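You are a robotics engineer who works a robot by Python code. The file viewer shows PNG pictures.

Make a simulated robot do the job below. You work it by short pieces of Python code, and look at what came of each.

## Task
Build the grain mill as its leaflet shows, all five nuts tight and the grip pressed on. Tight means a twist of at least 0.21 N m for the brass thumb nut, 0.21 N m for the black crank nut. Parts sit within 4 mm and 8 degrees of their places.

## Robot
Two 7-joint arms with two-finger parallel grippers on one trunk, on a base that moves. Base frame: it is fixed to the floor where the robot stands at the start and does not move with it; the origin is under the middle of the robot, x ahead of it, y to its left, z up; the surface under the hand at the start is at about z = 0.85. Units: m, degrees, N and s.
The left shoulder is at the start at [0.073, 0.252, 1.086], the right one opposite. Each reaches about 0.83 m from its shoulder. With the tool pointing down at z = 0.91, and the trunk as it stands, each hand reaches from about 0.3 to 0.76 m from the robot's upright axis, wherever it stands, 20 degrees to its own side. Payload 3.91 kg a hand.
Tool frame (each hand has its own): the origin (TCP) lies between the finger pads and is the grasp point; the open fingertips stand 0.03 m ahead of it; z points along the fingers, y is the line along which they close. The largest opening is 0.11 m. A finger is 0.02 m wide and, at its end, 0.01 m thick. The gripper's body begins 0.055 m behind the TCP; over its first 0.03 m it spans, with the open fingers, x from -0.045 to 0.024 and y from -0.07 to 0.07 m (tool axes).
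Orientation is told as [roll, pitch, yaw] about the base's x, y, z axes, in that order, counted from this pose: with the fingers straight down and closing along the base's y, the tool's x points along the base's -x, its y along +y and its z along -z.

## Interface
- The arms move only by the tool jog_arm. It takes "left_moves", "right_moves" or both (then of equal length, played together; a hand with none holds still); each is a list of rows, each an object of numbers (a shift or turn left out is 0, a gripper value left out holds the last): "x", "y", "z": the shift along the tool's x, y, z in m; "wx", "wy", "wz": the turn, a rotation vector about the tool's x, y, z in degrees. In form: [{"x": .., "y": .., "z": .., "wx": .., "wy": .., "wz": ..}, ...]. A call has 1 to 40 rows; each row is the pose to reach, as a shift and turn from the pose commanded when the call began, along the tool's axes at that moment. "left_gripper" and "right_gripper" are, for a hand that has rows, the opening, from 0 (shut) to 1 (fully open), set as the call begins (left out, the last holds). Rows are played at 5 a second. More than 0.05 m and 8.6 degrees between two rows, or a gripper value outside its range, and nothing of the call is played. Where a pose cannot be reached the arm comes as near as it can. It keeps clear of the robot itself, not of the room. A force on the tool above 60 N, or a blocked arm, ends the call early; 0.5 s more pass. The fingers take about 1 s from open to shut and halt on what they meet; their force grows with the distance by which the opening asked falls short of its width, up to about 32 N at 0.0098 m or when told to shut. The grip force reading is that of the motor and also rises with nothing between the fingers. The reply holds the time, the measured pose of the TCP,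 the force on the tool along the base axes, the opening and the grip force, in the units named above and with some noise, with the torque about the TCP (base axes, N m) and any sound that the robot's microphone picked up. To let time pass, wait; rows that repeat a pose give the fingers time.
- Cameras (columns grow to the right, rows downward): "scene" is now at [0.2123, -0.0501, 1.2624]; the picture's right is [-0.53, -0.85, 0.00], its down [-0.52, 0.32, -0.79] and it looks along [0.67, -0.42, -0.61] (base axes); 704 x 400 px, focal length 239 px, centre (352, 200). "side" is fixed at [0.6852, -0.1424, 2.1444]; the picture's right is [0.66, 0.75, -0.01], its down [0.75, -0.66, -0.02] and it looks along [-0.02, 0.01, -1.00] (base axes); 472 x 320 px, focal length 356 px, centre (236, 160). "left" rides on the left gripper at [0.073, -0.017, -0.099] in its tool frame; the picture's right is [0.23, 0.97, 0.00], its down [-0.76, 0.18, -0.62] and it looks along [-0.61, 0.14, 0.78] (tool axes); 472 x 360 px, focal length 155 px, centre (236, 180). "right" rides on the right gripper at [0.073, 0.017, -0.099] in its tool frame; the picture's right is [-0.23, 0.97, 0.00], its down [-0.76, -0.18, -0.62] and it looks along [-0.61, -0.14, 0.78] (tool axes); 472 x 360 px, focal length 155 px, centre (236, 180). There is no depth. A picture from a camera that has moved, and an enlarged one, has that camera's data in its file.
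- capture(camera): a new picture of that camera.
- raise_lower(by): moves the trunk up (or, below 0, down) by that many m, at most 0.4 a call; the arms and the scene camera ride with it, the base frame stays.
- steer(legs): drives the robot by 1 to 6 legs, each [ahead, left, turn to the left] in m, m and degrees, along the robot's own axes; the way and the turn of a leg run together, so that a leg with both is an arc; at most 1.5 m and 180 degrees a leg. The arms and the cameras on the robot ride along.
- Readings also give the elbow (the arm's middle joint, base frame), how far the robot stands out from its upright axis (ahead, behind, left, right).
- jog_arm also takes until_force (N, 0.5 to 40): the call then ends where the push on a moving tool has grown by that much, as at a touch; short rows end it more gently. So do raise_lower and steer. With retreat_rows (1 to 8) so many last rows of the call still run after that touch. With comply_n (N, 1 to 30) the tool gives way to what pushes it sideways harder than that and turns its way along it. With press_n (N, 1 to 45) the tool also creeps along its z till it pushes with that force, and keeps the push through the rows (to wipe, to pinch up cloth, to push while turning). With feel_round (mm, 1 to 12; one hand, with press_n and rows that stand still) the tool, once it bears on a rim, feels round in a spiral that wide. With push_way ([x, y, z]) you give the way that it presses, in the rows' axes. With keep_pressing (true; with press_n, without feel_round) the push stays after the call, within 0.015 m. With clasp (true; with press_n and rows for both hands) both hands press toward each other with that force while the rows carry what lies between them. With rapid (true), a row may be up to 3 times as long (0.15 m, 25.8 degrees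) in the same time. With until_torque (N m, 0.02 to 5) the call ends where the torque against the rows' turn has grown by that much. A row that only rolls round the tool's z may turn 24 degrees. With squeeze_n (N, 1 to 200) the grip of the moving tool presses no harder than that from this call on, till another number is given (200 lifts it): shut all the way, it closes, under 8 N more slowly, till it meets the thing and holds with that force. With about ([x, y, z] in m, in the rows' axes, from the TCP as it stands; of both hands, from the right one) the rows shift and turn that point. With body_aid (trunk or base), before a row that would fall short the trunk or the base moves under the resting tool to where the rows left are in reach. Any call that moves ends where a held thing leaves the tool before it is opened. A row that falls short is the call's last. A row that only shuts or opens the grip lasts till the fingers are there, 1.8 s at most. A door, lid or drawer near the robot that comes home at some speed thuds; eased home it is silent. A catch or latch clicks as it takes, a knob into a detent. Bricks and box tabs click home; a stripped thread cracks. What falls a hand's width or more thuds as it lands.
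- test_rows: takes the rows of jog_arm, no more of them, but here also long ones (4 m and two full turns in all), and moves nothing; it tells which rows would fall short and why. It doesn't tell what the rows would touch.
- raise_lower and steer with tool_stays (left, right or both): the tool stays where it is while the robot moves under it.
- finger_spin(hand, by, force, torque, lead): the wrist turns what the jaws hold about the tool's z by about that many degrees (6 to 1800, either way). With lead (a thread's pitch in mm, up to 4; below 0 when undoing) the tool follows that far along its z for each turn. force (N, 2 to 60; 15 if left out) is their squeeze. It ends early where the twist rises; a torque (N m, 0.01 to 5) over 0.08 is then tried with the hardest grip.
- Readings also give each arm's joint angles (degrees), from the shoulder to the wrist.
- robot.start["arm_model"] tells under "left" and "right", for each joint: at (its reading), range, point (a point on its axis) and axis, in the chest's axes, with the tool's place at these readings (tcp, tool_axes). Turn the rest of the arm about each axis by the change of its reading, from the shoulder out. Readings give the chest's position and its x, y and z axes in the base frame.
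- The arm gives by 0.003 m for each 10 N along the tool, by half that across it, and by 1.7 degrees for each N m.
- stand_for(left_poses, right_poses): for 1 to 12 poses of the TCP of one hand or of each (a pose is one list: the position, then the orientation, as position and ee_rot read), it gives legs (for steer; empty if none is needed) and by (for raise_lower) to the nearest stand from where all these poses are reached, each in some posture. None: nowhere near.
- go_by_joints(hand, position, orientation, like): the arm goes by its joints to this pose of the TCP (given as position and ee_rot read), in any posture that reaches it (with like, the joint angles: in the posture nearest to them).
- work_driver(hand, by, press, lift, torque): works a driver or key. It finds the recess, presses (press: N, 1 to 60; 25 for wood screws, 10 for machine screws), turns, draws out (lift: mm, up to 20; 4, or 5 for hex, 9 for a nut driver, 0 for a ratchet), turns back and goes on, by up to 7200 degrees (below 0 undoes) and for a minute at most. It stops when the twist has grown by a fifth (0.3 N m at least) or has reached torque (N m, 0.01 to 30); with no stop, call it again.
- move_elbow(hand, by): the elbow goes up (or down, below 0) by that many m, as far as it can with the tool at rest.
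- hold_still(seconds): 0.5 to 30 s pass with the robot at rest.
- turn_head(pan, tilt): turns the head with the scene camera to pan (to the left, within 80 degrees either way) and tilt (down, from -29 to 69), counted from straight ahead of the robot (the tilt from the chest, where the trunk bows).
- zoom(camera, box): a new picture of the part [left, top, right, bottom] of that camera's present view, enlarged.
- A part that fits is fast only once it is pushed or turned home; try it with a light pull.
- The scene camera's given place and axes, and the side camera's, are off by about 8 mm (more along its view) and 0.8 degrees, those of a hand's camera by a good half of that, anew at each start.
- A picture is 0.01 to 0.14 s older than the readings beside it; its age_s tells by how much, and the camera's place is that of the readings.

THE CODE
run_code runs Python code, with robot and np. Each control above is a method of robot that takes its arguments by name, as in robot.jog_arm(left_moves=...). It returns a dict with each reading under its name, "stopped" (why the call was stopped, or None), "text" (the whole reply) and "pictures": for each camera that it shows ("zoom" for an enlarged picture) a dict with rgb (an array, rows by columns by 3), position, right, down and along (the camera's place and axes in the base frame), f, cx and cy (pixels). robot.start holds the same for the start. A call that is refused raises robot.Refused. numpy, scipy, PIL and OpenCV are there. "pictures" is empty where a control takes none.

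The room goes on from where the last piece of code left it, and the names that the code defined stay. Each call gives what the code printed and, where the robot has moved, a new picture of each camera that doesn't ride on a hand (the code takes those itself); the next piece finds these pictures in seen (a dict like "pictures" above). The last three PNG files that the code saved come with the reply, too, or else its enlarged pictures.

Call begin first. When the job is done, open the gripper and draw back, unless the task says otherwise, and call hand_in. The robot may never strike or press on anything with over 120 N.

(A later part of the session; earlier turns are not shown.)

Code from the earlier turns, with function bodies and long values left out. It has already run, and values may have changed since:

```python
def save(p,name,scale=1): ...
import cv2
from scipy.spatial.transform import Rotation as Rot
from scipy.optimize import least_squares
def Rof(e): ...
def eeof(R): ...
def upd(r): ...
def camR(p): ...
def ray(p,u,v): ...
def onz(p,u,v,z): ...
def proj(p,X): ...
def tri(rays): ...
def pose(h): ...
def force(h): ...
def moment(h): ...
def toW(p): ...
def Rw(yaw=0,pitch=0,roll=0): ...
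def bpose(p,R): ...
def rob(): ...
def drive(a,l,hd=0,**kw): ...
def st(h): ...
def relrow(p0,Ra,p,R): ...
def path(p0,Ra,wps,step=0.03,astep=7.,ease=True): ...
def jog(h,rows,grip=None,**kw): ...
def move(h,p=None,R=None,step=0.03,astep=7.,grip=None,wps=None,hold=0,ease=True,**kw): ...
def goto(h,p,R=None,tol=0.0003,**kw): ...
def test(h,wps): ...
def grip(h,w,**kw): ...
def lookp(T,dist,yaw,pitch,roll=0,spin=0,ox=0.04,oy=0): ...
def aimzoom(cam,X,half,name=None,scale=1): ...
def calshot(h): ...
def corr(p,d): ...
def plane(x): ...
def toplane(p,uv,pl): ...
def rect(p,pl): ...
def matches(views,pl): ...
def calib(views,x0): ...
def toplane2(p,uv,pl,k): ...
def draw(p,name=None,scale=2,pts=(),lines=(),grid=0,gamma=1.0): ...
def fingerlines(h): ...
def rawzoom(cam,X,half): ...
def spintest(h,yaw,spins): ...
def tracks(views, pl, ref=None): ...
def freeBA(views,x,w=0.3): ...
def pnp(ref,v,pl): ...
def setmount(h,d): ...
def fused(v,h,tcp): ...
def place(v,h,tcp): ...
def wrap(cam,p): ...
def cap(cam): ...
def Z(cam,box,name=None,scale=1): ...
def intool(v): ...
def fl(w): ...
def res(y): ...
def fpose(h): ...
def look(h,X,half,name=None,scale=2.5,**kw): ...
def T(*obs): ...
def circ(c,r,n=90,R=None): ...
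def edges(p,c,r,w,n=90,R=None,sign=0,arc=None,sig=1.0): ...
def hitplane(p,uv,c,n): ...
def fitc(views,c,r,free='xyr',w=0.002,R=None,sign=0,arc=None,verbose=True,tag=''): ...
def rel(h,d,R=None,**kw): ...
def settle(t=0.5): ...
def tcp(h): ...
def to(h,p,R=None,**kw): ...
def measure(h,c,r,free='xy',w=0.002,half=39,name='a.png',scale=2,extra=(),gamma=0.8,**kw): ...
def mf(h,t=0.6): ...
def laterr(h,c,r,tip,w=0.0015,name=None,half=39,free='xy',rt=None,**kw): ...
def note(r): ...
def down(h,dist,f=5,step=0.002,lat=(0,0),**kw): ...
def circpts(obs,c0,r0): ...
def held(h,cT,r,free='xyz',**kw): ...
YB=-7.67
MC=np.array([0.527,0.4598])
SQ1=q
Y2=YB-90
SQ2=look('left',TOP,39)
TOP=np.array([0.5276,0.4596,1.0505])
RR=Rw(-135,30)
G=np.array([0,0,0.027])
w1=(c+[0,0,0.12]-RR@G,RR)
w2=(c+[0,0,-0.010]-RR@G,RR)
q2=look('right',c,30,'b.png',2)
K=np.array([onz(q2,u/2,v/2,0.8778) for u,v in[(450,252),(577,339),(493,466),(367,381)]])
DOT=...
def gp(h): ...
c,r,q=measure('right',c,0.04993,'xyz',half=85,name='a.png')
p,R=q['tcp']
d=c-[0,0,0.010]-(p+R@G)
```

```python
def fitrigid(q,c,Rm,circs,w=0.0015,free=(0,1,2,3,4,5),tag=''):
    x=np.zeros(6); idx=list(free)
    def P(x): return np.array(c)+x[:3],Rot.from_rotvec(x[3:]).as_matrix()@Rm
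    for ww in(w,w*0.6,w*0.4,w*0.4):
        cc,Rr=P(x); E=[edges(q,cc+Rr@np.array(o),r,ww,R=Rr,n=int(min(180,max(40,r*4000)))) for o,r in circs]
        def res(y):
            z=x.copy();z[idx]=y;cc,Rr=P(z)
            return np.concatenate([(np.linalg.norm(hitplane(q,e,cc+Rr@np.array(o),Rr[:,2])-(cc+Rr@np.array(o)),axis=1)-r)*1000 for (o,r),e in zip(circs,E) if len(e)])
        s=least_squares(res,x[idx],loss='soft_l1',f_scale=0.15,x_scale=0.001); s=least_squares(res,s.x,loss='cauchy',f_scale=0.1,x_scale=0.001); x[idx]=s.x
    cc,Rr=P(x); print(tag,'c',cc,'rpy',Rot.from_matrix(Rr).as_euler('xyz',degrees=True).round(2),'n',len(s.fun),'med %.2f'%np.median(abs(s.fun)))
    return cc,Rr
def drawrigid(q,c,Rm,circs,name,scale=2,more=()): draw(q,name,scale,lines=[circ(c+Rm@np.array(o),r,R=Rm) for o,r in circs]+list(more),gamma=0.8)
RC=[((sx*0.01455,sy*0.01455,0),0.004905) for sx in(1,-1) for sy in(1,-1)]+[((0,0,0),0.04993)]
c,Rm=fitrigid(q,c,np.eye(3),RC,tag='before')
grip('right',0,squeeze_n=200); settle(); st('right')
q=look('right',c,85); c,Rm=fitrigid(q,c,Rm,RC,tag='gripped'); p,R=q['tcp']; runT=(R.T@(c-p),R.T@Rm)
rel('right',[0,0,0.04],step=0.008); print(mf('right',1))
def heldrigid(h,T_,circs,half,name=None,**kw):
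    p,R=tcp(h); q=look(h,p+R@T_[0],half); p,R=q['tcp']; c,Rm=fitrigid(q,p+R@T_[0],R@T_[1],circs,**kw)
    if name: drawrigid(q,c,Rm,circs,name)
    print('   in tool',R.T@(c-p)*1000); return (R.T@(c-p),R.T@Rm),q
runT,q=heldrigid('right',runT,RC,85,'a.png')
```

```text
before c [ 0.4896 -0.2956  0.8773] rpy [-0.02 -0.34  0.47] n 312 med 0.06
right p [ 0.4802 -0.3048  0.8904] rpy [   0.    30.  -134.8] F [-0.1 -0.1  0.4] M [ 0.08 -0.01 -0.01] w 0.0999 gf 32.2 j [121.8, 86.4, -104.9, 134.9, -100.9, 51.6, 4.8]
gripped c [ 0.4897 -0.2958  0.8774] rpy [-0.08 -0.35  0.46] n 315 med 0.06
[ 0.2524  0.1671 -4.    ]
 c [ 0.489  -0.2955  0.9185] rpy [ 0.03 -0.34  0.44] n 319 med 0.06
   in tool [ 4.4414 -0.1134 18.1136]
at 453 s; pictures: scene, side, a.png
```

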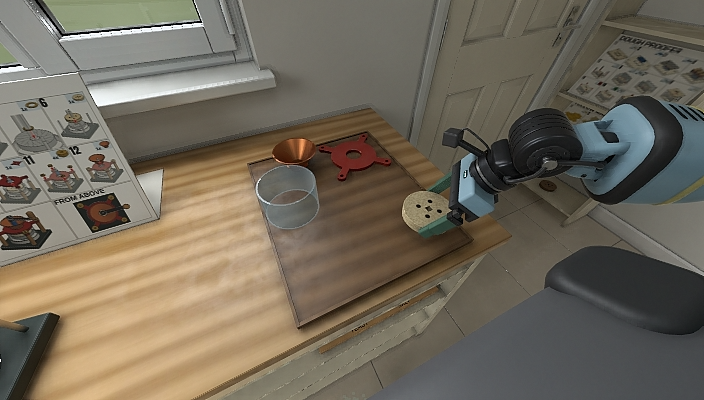

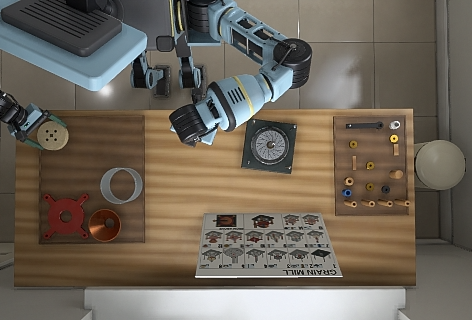

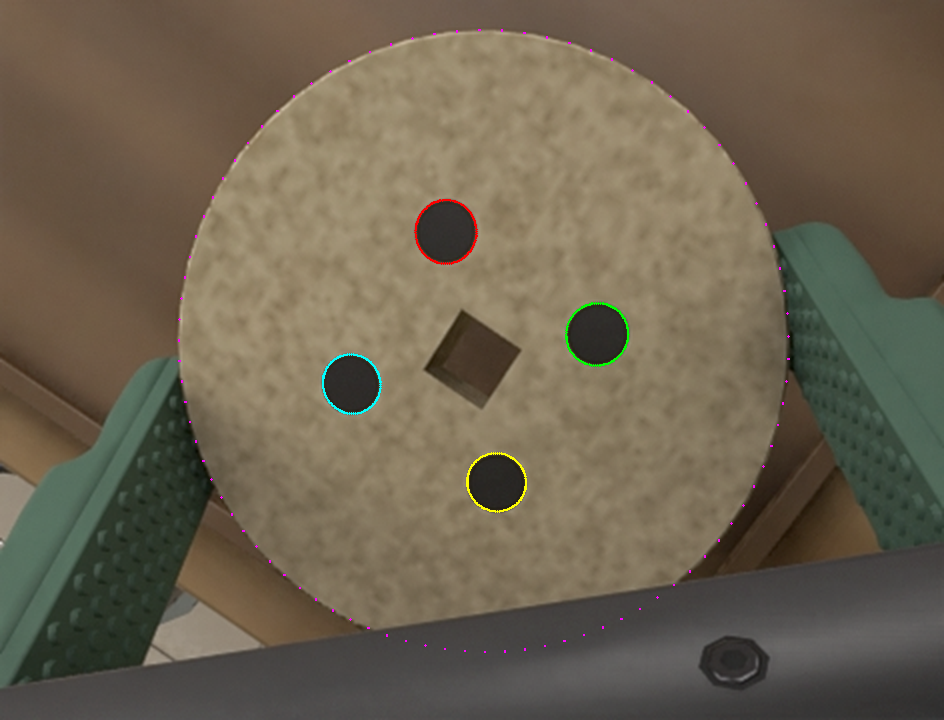

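```python
def objpose(h,T_,c,Rm):  # tool pose that puts the held thing at c,Rm
    R=Rm@T_[1].T; return np.array(c)-R@T_[0],R
def Rz(a): return Rot.from_euler('z',a,degrees=True).as_matrix()
runT=(runT[0],RR.T@Rz(0.45))
move('right',wps=[objpose('right',runT,[0.49,-0.295,1.0],Rz(0)),objpose('right',runT,[0.50,-0.20,1.11],Rz(YB))],step=0.025); st('right')
drive(0.075,0.58); upd(robot.turn_head(pan=-10,tilt=45))
w=objpose('right',runT,[MC[0]-0.055,MC[1]-0.045,1.10],Rz(YB))
print(test('right',[w,objpose('right',runT,[*MC,1.10],Rz(YB)),objpose('right',runT,[*MC,1.0],Rz(YB)),objpose('right',runT,[*MC,0.945],Rz(YB))]))
move('right',*w,step=0.02); settle(); st('right')
q=look('right',TOP-[0,0,0.012],30,'a.png',2.5,gamma=0.7,lines=[circ(TOP,0.003)]); SQ3=q
```

```text
right p [ 0.4897 -0.2095  1.1203] rpy [  -0.3   29.9 -143.5] F [ 0.7 -0.3 -3.8] M [-0.02  0.06 -0.01] w 0.0999 gf 31.5 j [144.0, 63.9, -81.9, 130.7, -77.2, 80.1, 33.9]
drive None [ 0.0766  0.5879 -0.3   ]
every row is in reach
right p [0.4629 0.407  1.1126] rpy [   0.1   30.2 -143.3] F [-0.  -0.4 -4.1] M [-0.04  0.08  0.01] w 0.0999 gf 31.5 j [144.6, 59.8, -80.9, 136.6, -78.6, 79.3, 44.0]
at 465 s; pictures: scene, side, a.png
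```

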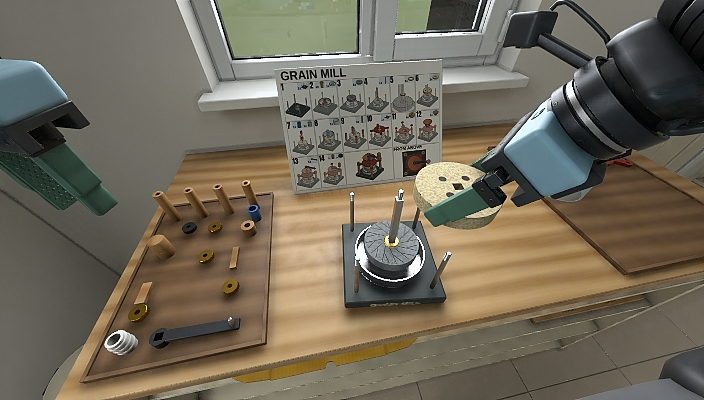

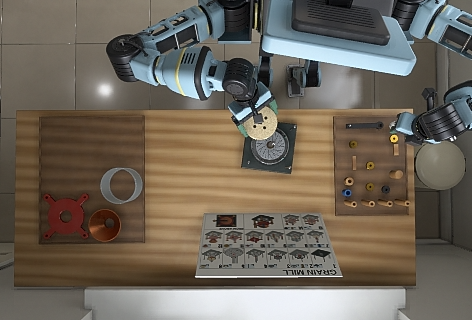

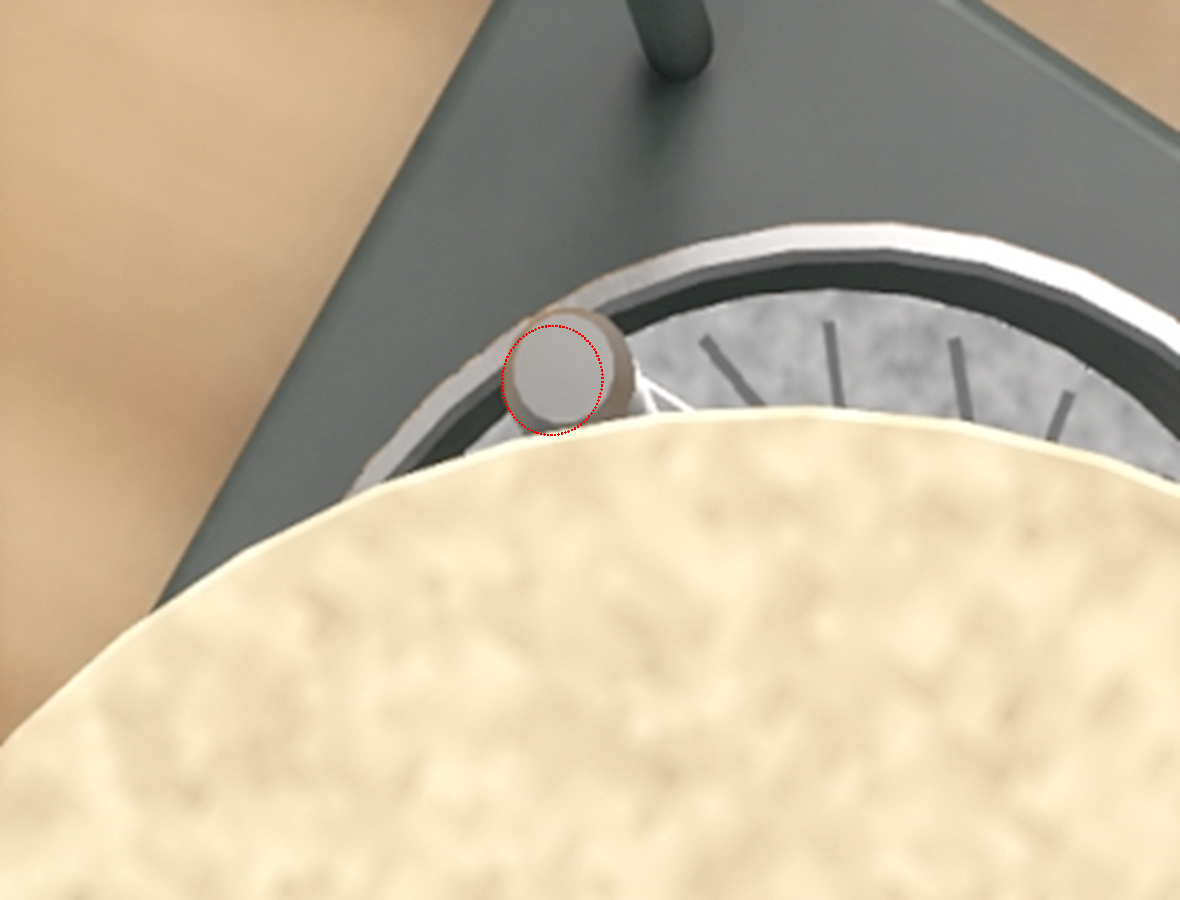

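```python
a1=onz(SQ2,441/2,215/2,1.036);a2=onz(SQ2,553/2,239/2,1.036); sy=np.degrees(np.arctan2((a2-a1)[1],(a2-a1)[0])); print(a1,a2,np.linalg.norm(a2-a1),sy)
a1=onz(SQ1,328/1.5,275/1.5,1.036);a2=onz(SQ1,386/1.5,286/1.5,1.036); print(np.degrees(np.arctan2((a2-a1)[1],(a2-a1)[0]))-90)
RS=Rz(-7.5)
w=objpose('right',runT,[*TOP[:2],1.10],RS); to('right',*w,step=0.015)
w=objpose('right',runT,[*TOP[:2],1.077],RS); to('right',*w,step=0.01); settle(); st('right')
T2,q=heldrigid('right',runT,RC,85)
def sq(c,Rm,s,dz=0): return [np.array(c)+Rm@np.array([a*s/2,b*s/2,dz]) for a,b in[(1,1),(1,-1),(-1,-1),(-1,1),(1,1)]]
p,R=tcp('right'); c=p+R@T2[0]
q=look('right',c-[0,0,0.012],20,'a.png',2,gamma=0.7,lines=[circ(TOP,0.003),sq(c,R@T2[1],0.01174),sq(c,R@T2[1],0.01174,-0.02)])
```

```text
[0.5233 0.4666 1.036 ] [0.5337 0.4653 1.036 ] 0.010576786014519366 -7.002828675391538
-5.725765941038148
right p [0.5176 0.4537 1.09  ] rpy [   0.    29.9 -142.8] F [-0.2 -0.3 -4.5] M [-0.03  0.04 -0.02] w 0.0999 gf 31.3 j [140.4, 48.8, -85.5, 127.7, -86.7, 75.6, 44.9]
 c [0.5274 0.4611 1.0766] rpy [-0.48 -0.59 -7.4 ] n 312 med 0.07
   in tool [ 4.5143 -0.1175 18.0144]
at 468 s; pictures: scene, side, a.png
```

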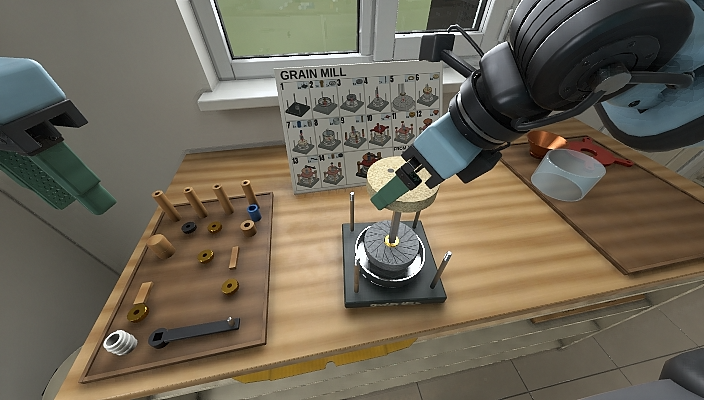

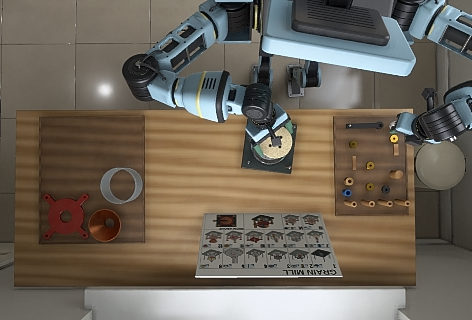

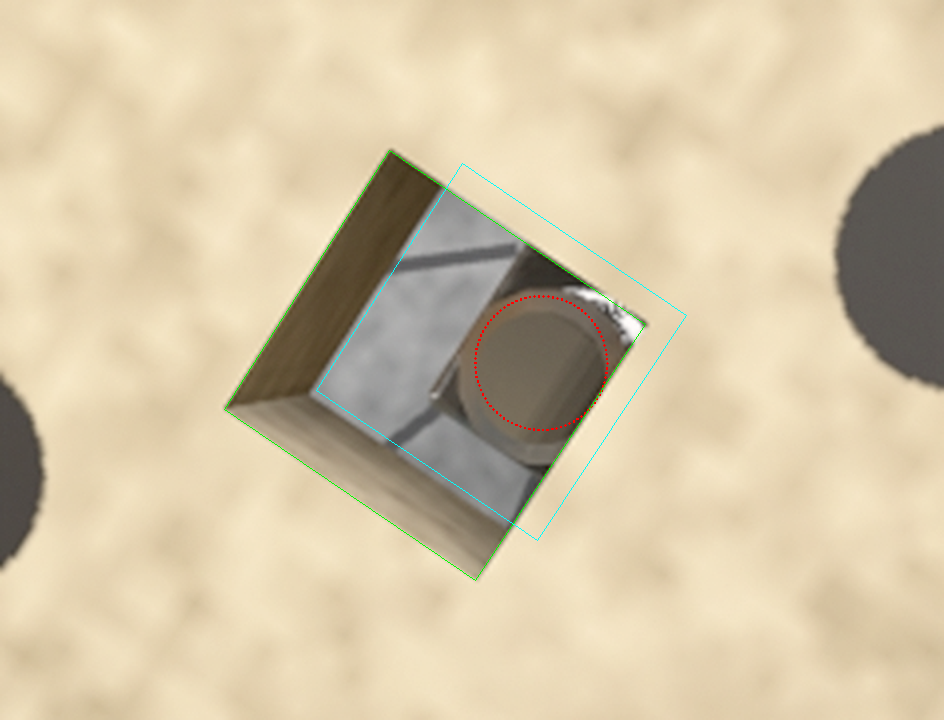

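```python
t0=onz(q,541/2,377/2,1.0505); ct,_=fitc(q,t0,0.003,'xy',w=0.0005)
p,R=q['tcp']; cb=p+R@T2[0]-[0,0,0.02]; e=ct-cb; print(e*1000)
rel('right',[e[0],e[1],-0.002]); settle()
def runerr(name=None):
    p,R=tcp('right'); q=look('right',p+R@T2[0]-[0,0,0.008],20); p,R=q['tcp']; c=p+R@T2[0]; Rm=R@T2[1]
    ct,_=fitc(q,np.r_[(c[:2]+TOP[:2])/2,1.0505],0.003,'xy',w=0.0009); e=ct-(c-[0,0,0.02]); print('  err',e*1000)
    if name: draw(q,name,2,gamma=0.7,lines=[circ(ct,0.003),sq(c,Rm,0.01174),sq(c,Rm,0.01174,-0.02),sq(ct,Rz(-6.8),0.0107,-0.0145)])
    return e
e=runerr()
r,p,F=down('right',0.014,3,step=0.002,lat=e[:2]*0.7)
e=runerr('a.png')
```

```text
c [0.527  0.4594 1.0505] d 6.00 n 90 in 1.00 med 0.03
[-0.4604 -1.7279 -6.1329]
 c [0.5273 0.4591 1.0505] d 6.00 n 90 in 1.00 med 0.02
  err [ 0.3234  0.4987 -5.1331]
   down: stopped False tcp [0.5173 0.4514 1.0743] F [-0.1  0.2 -4.2] M [-0.03  0.02  0.01]
 c [0.5271 0.4599 1.0505] d 6.00 n 64 in 0.69 med 0.19
  err [-0.3429  0.6026  9.5236]
at 472 s; pictures: scene, side, a.png
```

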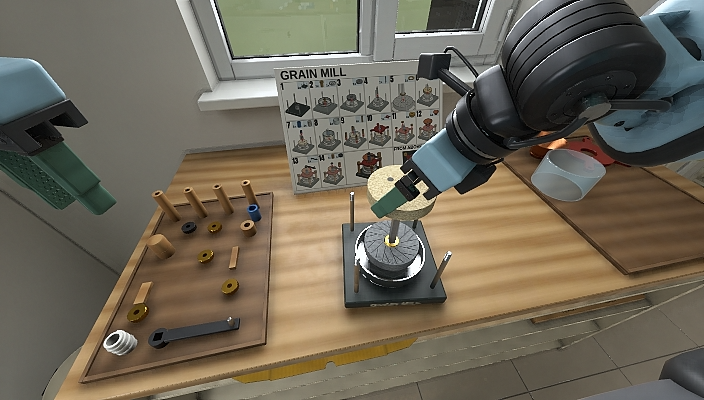

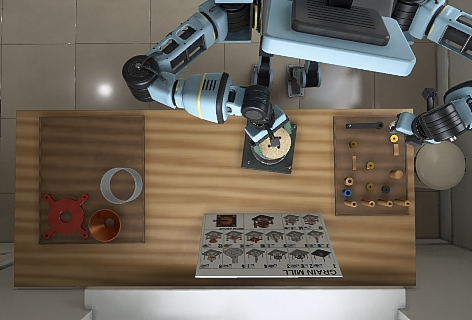

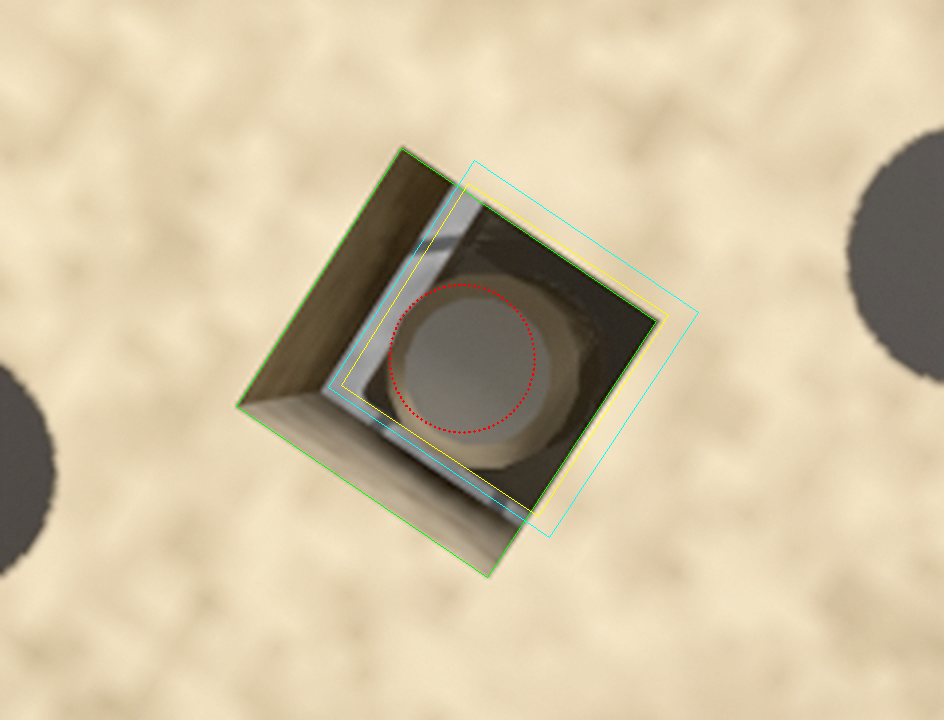

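```python
def runerr(name=None):
    p,R=tcp('right'); q=look('right',p+R@T2[0]-[0,0,0.008],20); p,R=q['tcp']; c=p+R@T2[0]; Rm=R@T2[1]
    best=None
    for dx in(-0.0008,0,0.0008):
        for dy in(-0.0008,0,0.0008):
            try: ct,_=fitc(q,np.r_[c[:2]+[dx,dy],1.0505],0.003,'xy',w=0.0006,verbose=False)
            except Exception: continue
            E=edges(q,ct,0.003,0.0003); sc=(abs(np.linalg.norm(hitplane(q,E,ct,np.array([0,0,1.]))-ct,axis=1)-0.003)<0.00012).sum()
            if best is None or sc>best[0]: best=(sc,ct)
    ct=best[1]; e=ct-(c-[0,0,0.02]); print('  err',e*1000,best[0])
    if name: draw(q,name,2,gamma=0.7,lines=[circ(ct,0.003),sq(c,Rm,0.01174),sq(c,Rm,0.01174,-0.02),sq(ct,Rz(-6.8),0.0107,-0.0145)])
    return e
e=runerr()
r,p,F=down('right',0.012,4,step=0.001,lat=e[:2]*0.7)
e=runerr('a.png')
```

```text
err [-0.5261 -0.2087  9.5236] 90
   down: stopped False tcp [0.5165 0.4525 1.0629] F [-0.4 -0.  -3.8] M [0.   0.03 0.  ]
  err [-0.2157 -0.1481 20.9238] 90
at 475 s; pictures: scene, side, a.png
```

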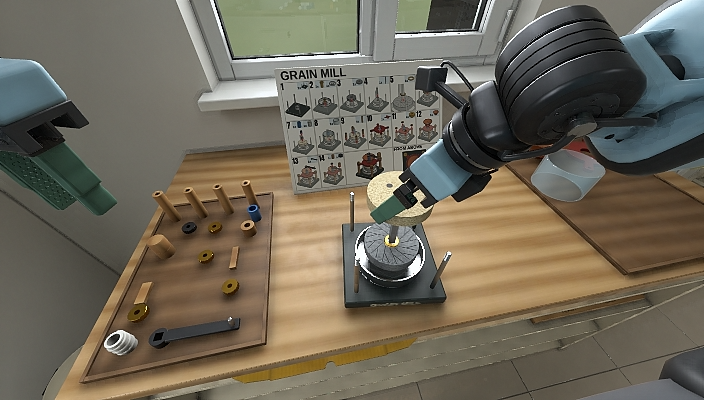

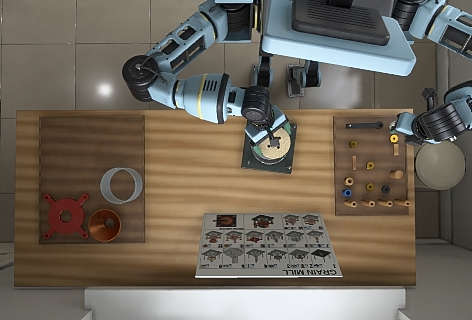

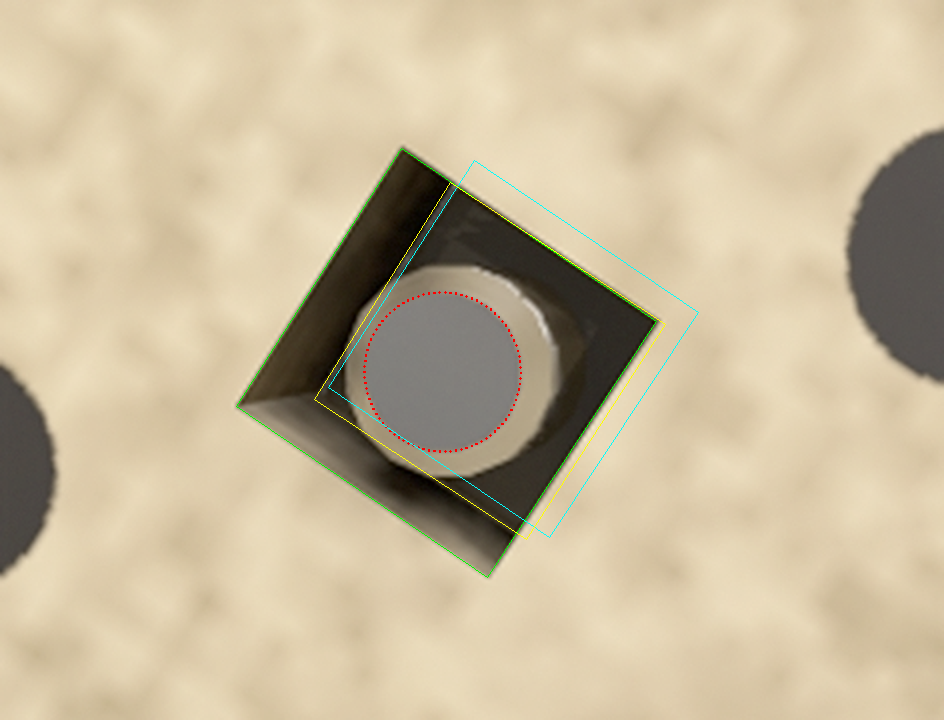

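```python
def slide(h,dist,f=5,seg=0.03,step=0.003):
    left=dist; F=mf(h)
    while left>1e-4:
        d=min(seg,left); lat=np.clip(F[:2]*0.00012,-0.001,0.001)*(np.abs(F[:2])>1.0)
        r,p,F=down(h,d,f,step=step,lat=lat); left-=d
        if r['stopped']: break
    return r,p,F
r,p,F=slide('right',0.085,5,seg=0.0285)
p,R=tcp('right'); print('stone bottom',(p+R@T2[0])[2]-0.02)
look('scene',[*MC,1.0],110,'a.png',2)
```

```text
down: stopped False tcp [0.5177 0.4528 1.0347] F [ 0.  -0.3 -3.7] M [-0.03  0.05 -0.05]
   down: stopped False tcp [0.5159 0.4515 1.0047] F [ 0.1 -0.4 -3.9] M [-0.06  0.03 -0.01]
   down: stopped False tcp [0.5172 0.4506 0.9787] F [ 0.   0.4 -3.8] M [-0.02  0.02  0.  ]
stone bottom 0.9453405752063788
at 485 s; pictures: scene, side, a.png
```

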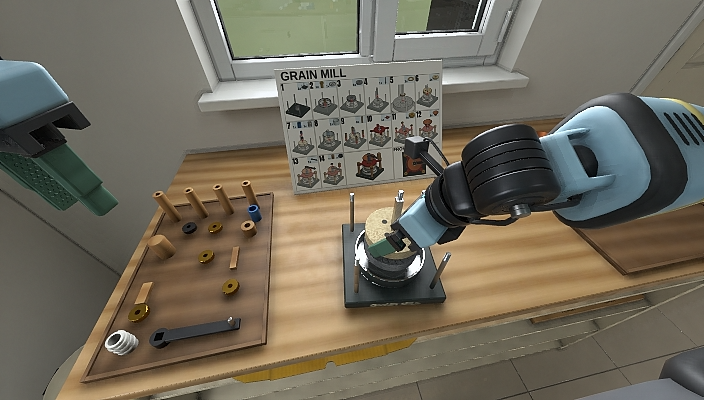

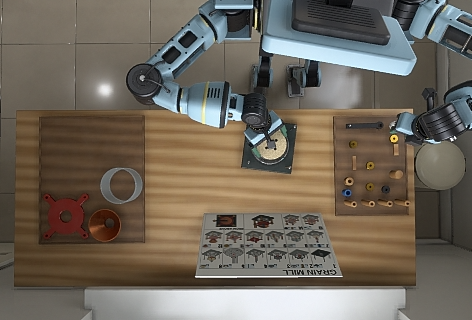

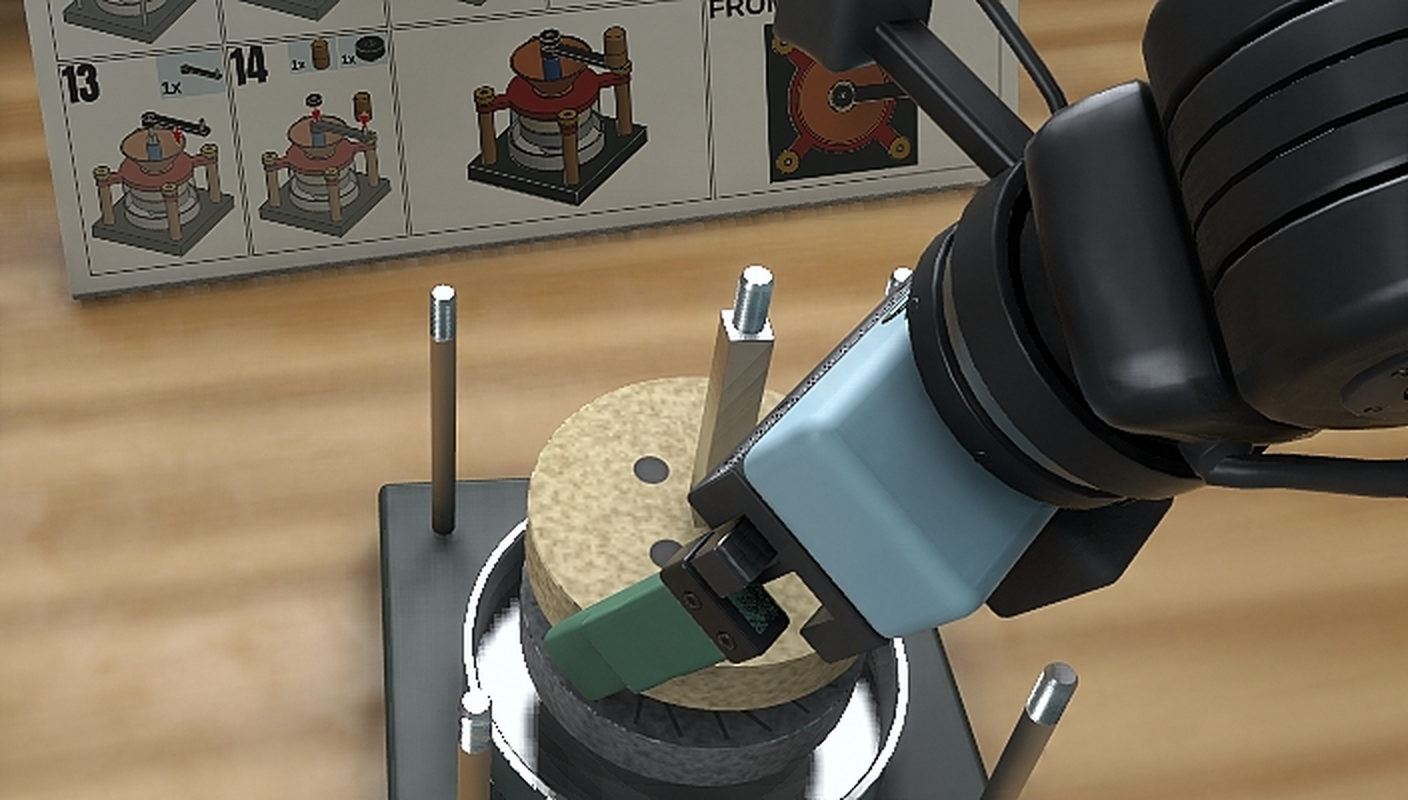

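```python
r,p,F=down('right',0.022,5,step=0.001)
p,R=tcp('right'); print('stone bottom',(p+R@T2[0])[2]-0.02); st('right')
look('scene',[*MC,0.97],110,'a.png',1.5)
```

```text
>> stopped in row 19 (right hand): force
   down: stopped True tcp [0.5172 0.4514 0.9613] F [-0.5  0.2 -3.2] M [-0.01  0.02  0.01]
stone bottom 0.927933861859359
right p [0.5171 0.4516 0.9606] rpy [   0.    29.9 -142.8] F [-0.7 -0.4 -3.3] M [-0.01  0.02  0.01] w 0.0999 gf 32.2 j [126.1, 50.7, -95.9, 134.3, -109.7, 66.5, 51.3]
at 490 s; pictures: scene, side, a.png
```

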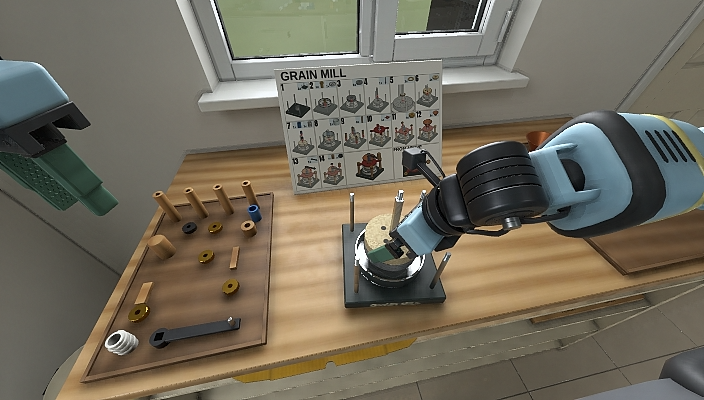

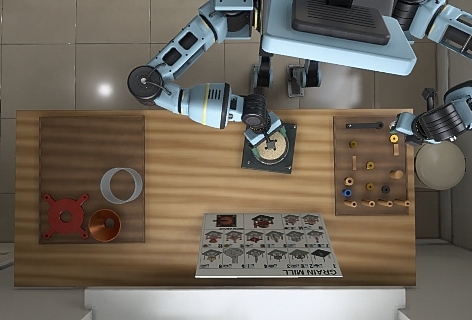

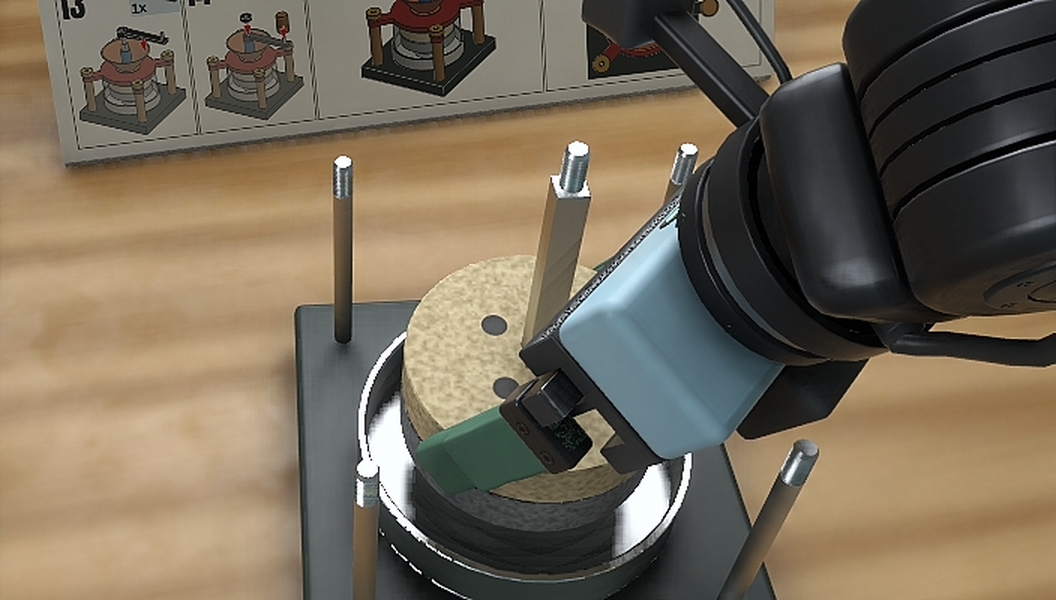

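```python
grip('right',0.11); rel('right',[0,0,0.03],step=0.01); rel('right',[0,0,0.13],step=0.02); settle()
q=look('right',[*MC,0.948],60); c,Rm=fitrigid(q,[*MC,0.948],RS,RC,tag='runner placed'); drawrigid(q,c,Rm,RC,'b.png',1.5)
move('right',wps=[([0.48,0.33,1.15],Rw(-90,10)),([0.50,0.28,1.15],Rw(0))])
drive(0.075,0.47); upd(robot.turn_head(pan=15,tilt=50))
c=np.array([0.4555,0.9063,0.893])
print(test('left',[([c[0],c[1],1.05],Rw(0)),([c[0],c[1],0.91],Rw(0))]))
move('left',[c[0],c[1],1.05],Rw(0),grip=0.05/0.11); to('left',[c[0],c[1],0.95],Rw(0),step=0.02); settle(); st('left')
c,r,q=measure('left',c,0.009,'xyr',name='a.png')
```

```text
runner placed c [0.5262 0.4585 0.9489] rpy [ 0.63 -0.53 -7.38] n 339 med 0.09
drive None [ 0.0717  0.4668 -0.2   ]
every row is in reach
left p [0.457  0.9062 0.9488] rpy [ 0.1 -0.1  0. ] F [-0.4  0.5  0.4] M [ 0.01  0.01 -0.02] w 0.0497 gf 0.1 j [136.6, 87.9, -104.8, 121.7, 92.3, -92.6, 33.7]
 c [0.4555 0.9058 0.893 ] d 19.74 n 77 in 0.55 med 0.19
   in tool mm [ 1.21 -0.69 55.86] world delta [ -1.13  -0.58 -55.86]
at 508 s; pictures: scene, side, b.png, a.png
```

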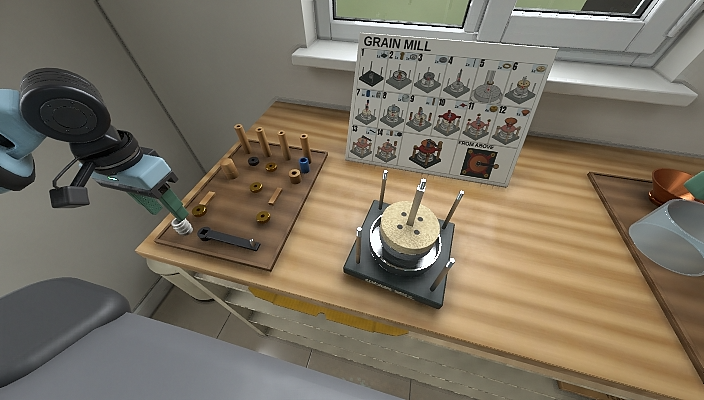

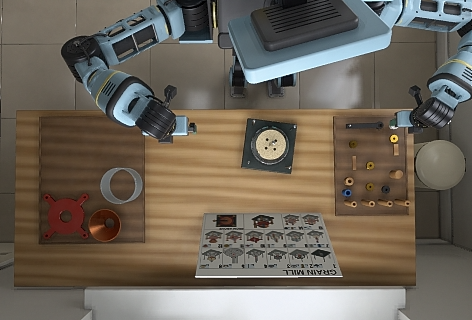

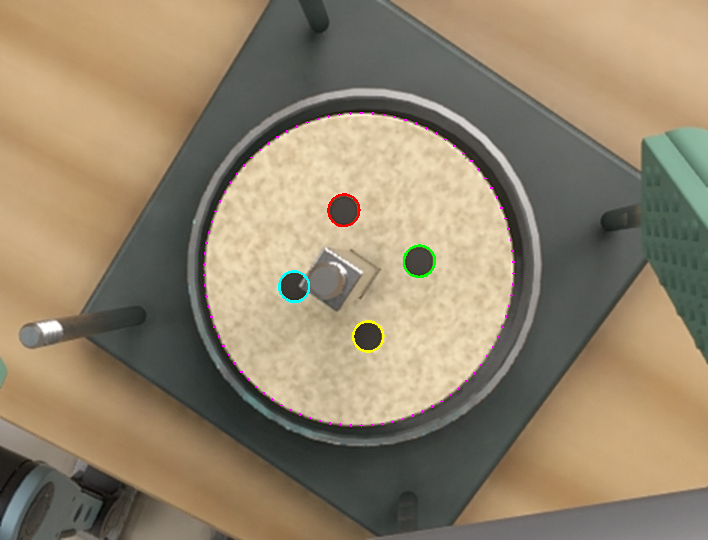

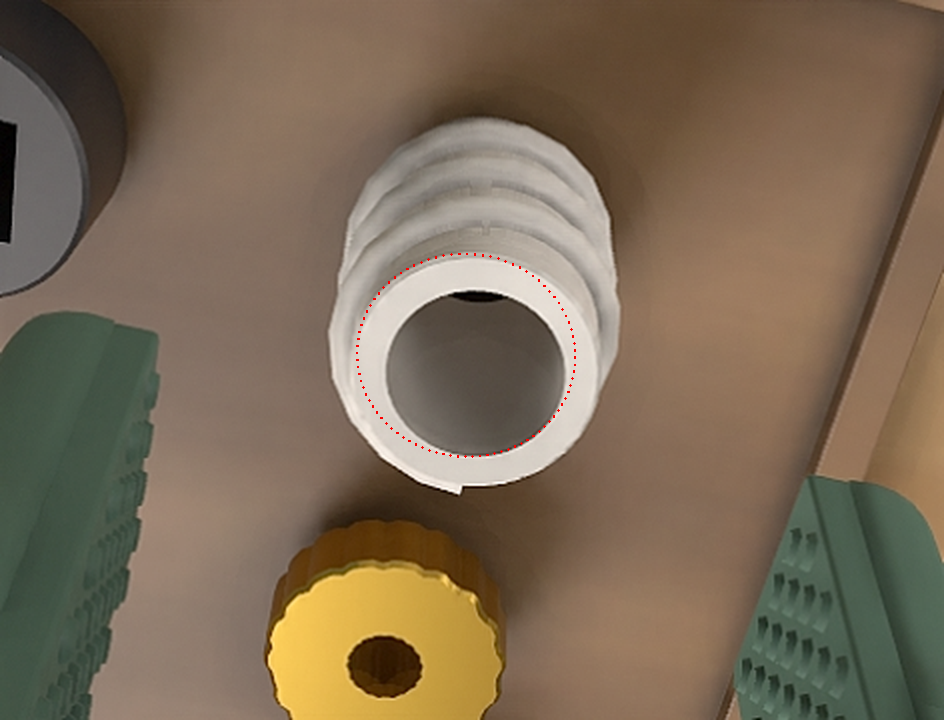

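```python
def search(q,c,r,rng=0.003,st_=0.0002,arc=None,sign=0):
    im=np.sqrt(q['rgb'].astype(np.float32)/255); im=cv2.GaussianBlur(im,(0,0),0.8)
    d=circ([0,0,0],1,60)
    if arc is not None:
        a=np.arange(60)*6; k=np.zeros(60,bool)
        for lo,hi in arc: k|=((a-lo)%360)<=((hi-lo)%360)
        d=d[k]
    g=np.arange(-rng,rng+1e-9,st_); C=np.array(c)+np.stack(list(np.meshgrid(g,g))+[np.zeros((len(g),len(g)))],-1).reshape(-1,3)
    ds=max(0.00025,1.2*np.linalg.norm(np.array(c)-q['position'])/q['f'])
    def smp(rr):
        uv=(proj(q,C[:,None,:]+d[None]*rr)-0.5).astype(np.float32); return cv2.remap(im,uv[...,0],uv[...,1],cv2.INTER_LINEAR,borderMode=cv2.BORDER_REPLICATE)
    D=smp(r+ds)-smp(r-ds); m=np.linalg.norm(D,axis=-1) if sign==0 else np.maximum(0,sign*D.sum(-1))
    sc=np.sqrt(m).mean(1); return C[np.argmax(sc)]
def locate(h,c,r,free='xy',rng=0.003,half=39,name=None,arc=None,sign=0,tip=None,rt=None,extra=()):
    q=look(h,c,half); c=search(q,c,r,rng,arc=arc,sign=sign); c,r=fitc(q,c,r,free,w=0.0007,arc=arc,sign=sign,verbose=False)
    E=edges(q,c,r,0.0004,arc=arc,sign=sign); good=(abs(np.linalg.norm(hitplane(q,E,c,np.array([0,0,1.]))-c,axis=1)-r)<0.00015).sum()
    p,R=q['tcp']; t=p if tip is None else p+R@tip; e=c-t
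    print('  c',c.round(4),'d %.2f'%(r*2000),'good',good,'tool',(R.T@(c-p)*1000).round(2),'err',(e*1000).round(2))
    if name: draw(q,name,2,lines=[circ(c,r)]+([circ(t,rt)] if rt else [])+[circ(c+[0,0,dz],rr) for dz,rr in extra],gamma=0.8)
    return c,r,e,q
def inhand(q,c): p,R=q['tcp']; return R.T@(c-p)
def pick(h,c,r,depth,R,squeeze=20,open_=None,sign=0,lift=0.05,name='a.png',extra=(),arc=None):
    c,_,e,q=locate(h,c,r,sign=sign,arc=arc)
    rel(h,[e[0],e[1],e[2]+0.03+0.005],R,step=0.012,grip=None if open_ is None else open_/0.11); settle()
    c,_,e,q=locate(h,c,r,sign=sign,arc=arc)
    rr,p,F=down(h,-(e[2]+0.03-depth),3,step=0.003,lat=e[:2]*0.8)
    c,_,e,q=locate(h,c,r,sign=sign,arc=arc)
    for i in range(3):
        if abs(inhand(q,c)[1])<0.0007 and abs(inhand(q,c)[0])<0.0015: break
        rel(h,[e[0]*0.8,e[1]*0.8,0]); settle(); c,_,e,q=locate(h,c,r,sign=sign,arc=arc)
    grip(h,0,squeeze_n=squeeze); settle(); st(h)
    c,_,e,q=locate(h,c,r,sign=sign,arc=arc); cT=inhand(q,c)
    rel(h,[0,0,lift],step=0.01); settle(); p,R=tcp(h)
    c,_,e,q=locate(h,p+R@cT,r,sign=sign,name=name,extra=extra,arc=arc); st(h)
    return inhand(q,c)
c,r,e,q=locate('left',np.array([0.4560,0.9063,0.893]),0.0081,'xyr',sign=1)
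augT=pick('left',c,r,0.011,Rw(0),open_=0.04,sign=1,extra=[(-0.035,0.0135)]); raug=r
```

```text
c [0.457  0.9069 0.893 ] d 16.32 good 90 tool [-0.26  0.51 55.87] err [  0.33   0.61 -55.86]
  c [0.457  0.9069 0.893 ] d 16.32 good 90 tool [-0.24  0.5  55.87] err [  0.32   0.6  -55.86]
  c [0.457  0.9063 0.893 ] d 16.32 good 90 tool [-1.37  0.89 35.81] err [  1.41   0.95 -35.8 ]
   down: stopped False tcp [0.4572 0.9062 0.9138] F [ 0.3  0.1 -0. ] M [0.02 0.02 0.02]
  c [0.4569 0.9066 0.893 ] d 16.32 good 90 tool [ 0.35  0.4  20.76] err [ -0.33   0.44 -20.76]
left p [0.4572 0.9054 0.914 ] rpy [ 0.1 -0.1 -0.1] F [ 0.2 -0.4  0.1] M [0.   0.01 0.  ] w 0.0257 gf 18.5 j [132.1, 87.8, -106.9, 121.5, 88.7, -87.1, 33.7]
  c [0.4569 0.9062 0.893 ] d 16.32 good 90 tool [ 0.32  0.01 20.76] err [ -0.3    0.06 -20.76]
  c [0.4574 0.9062 0.9406] d 16.32 good 90 tool [ 0.31  0.02 20.76] err [ -0.29   0.07 -20.76]
left p [0.4573 0.9059 0.9612] rpy [ 0.1 -0.1 -0.1] F [ 0.2 -0.6 -0.2] M [0.   0.01 0.04] w 0.0257 gf 18.9 j [135.3, 87.6, -101.3, 121.2, 93.5, -94.6, 33.6]
at 516 s; pictures: scene, side, a.png
```

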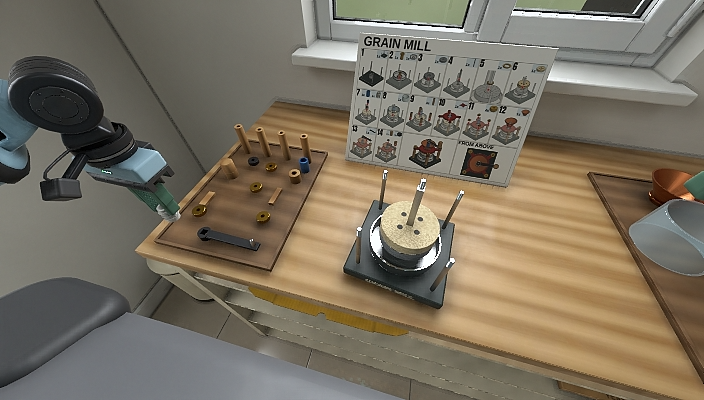

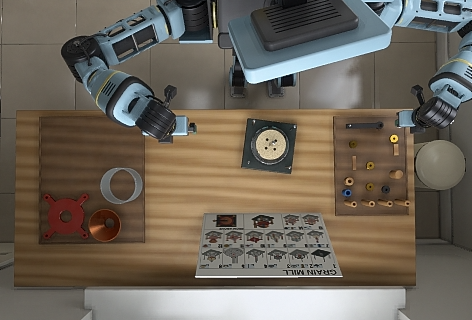

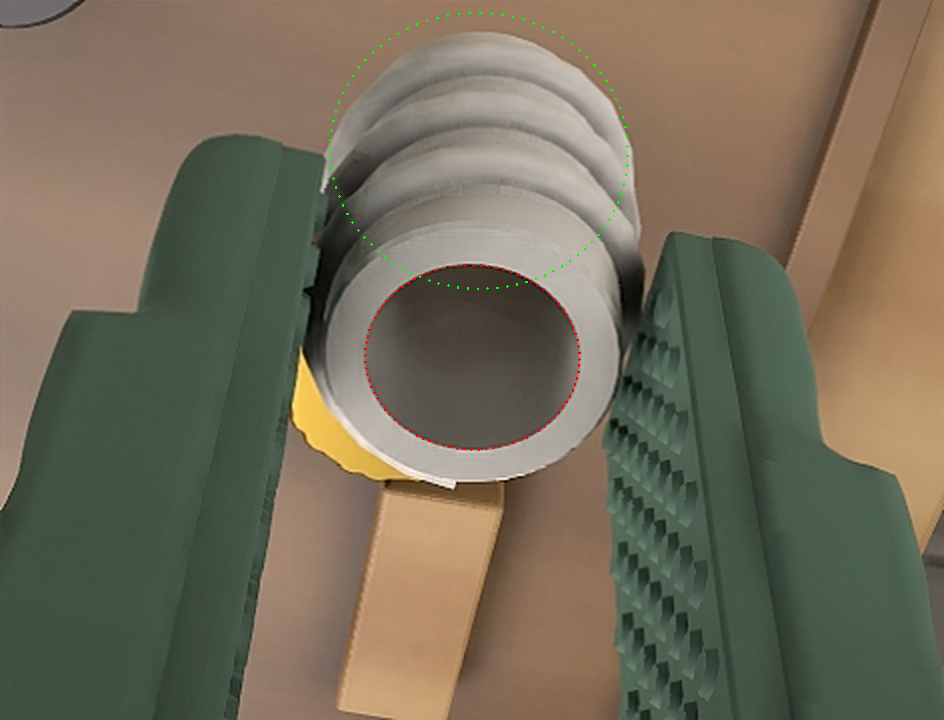

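```python
RUN=np.array([0.527,0.4595,0.948])
def runner_c(h,name=None):
    q=look(h,RUN,60); c=search(q,RUN,0.04993,0.003,0.0003,arc=[(90,270)]); c,Rm=fitrigid(q,c,RS,RC,free=(0,1,5),w=0.001,tag='   runner')
    if name: drawrigid(q,c,Rm,RC,name)
    return c,q
def over_shaft(h,botT,R,name='a.png'):
    p=np.r_[TOP[:2],1.0505+0.052]-R@botT
    to(h,p,R,step=0.02); settle(); st(h)
    ct,_,e,q=locate(h,TOP,0.003,tip=botT,name=name); cr,q=runner_c(h); off=ct-cr; print('top - runner',off*1000)
    return off,e
def shaft_err(h,botT,off,name=None):
    cr,q=runner_c(h,name); p,R=q['tcp']; e=cr+off-(p+R@botT); print('   err',(e*1000).round(2)); return e
botT=augT+[0,0,0.035]
move('left',wps=[([0.47,0.88,1.16],Rw(0)),([*TOP[:2],1.16],Rw(YB))])
off,e=over_shaft('left',botT,Rw(YB))
rel('left',[e[0],e[1],e[2]+0.005],step=0.012); settle()
e=shaft_err('left',botT,off)
r,p,F=down('left',-e[2]+0.010,2.5,step=0.002,lat=e[:2]*0.8)
e=shaft_err('left',botT,off,'b.png')
```

```text
left p [0.5277 0.4616 1.158 ] rpy [-0.4 -0.2 -7.8] F [-0.7 -0.2 -0.7] M [-0.01  0.02  0.01] w 0.0257 gf 18.5 j [151.9, 10.1, -93.3, 83.6, 122.4, -95.8, 66.8]
  c [0.5277 0.4597 1.0505] d 6.00 good 90 tool [  0.64  -0.78 108.27] err [ -0.24  -1.11 -52.51]
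   runner c [0.5276 0.4594 0.948 ] rpy [ 0.    0.   -7.36] n 340 med 0.08
top - runner [  0.0483   0.3343 102.5   ]
   runner c [0.5269 0.4592 0.948 ] rpy [ 0.    0.   -7.48] n 331 med 0.06
   err [ 1.11 -1.11 -5.76]
   down: stopped False tcp [0.5276 0.4588 1.0956] F [ 0.1 -0.3 -0.8] M [ 0.01 -0.02  0.02]
   runner c [0.5269 0.4589 0.948 ] rpy [ 0.    0.   -7.43] n 328 med 0.10
   err [-0.46  0.72 10.65]
at 527 s; pictures: scene, side, a.png, b.png
```

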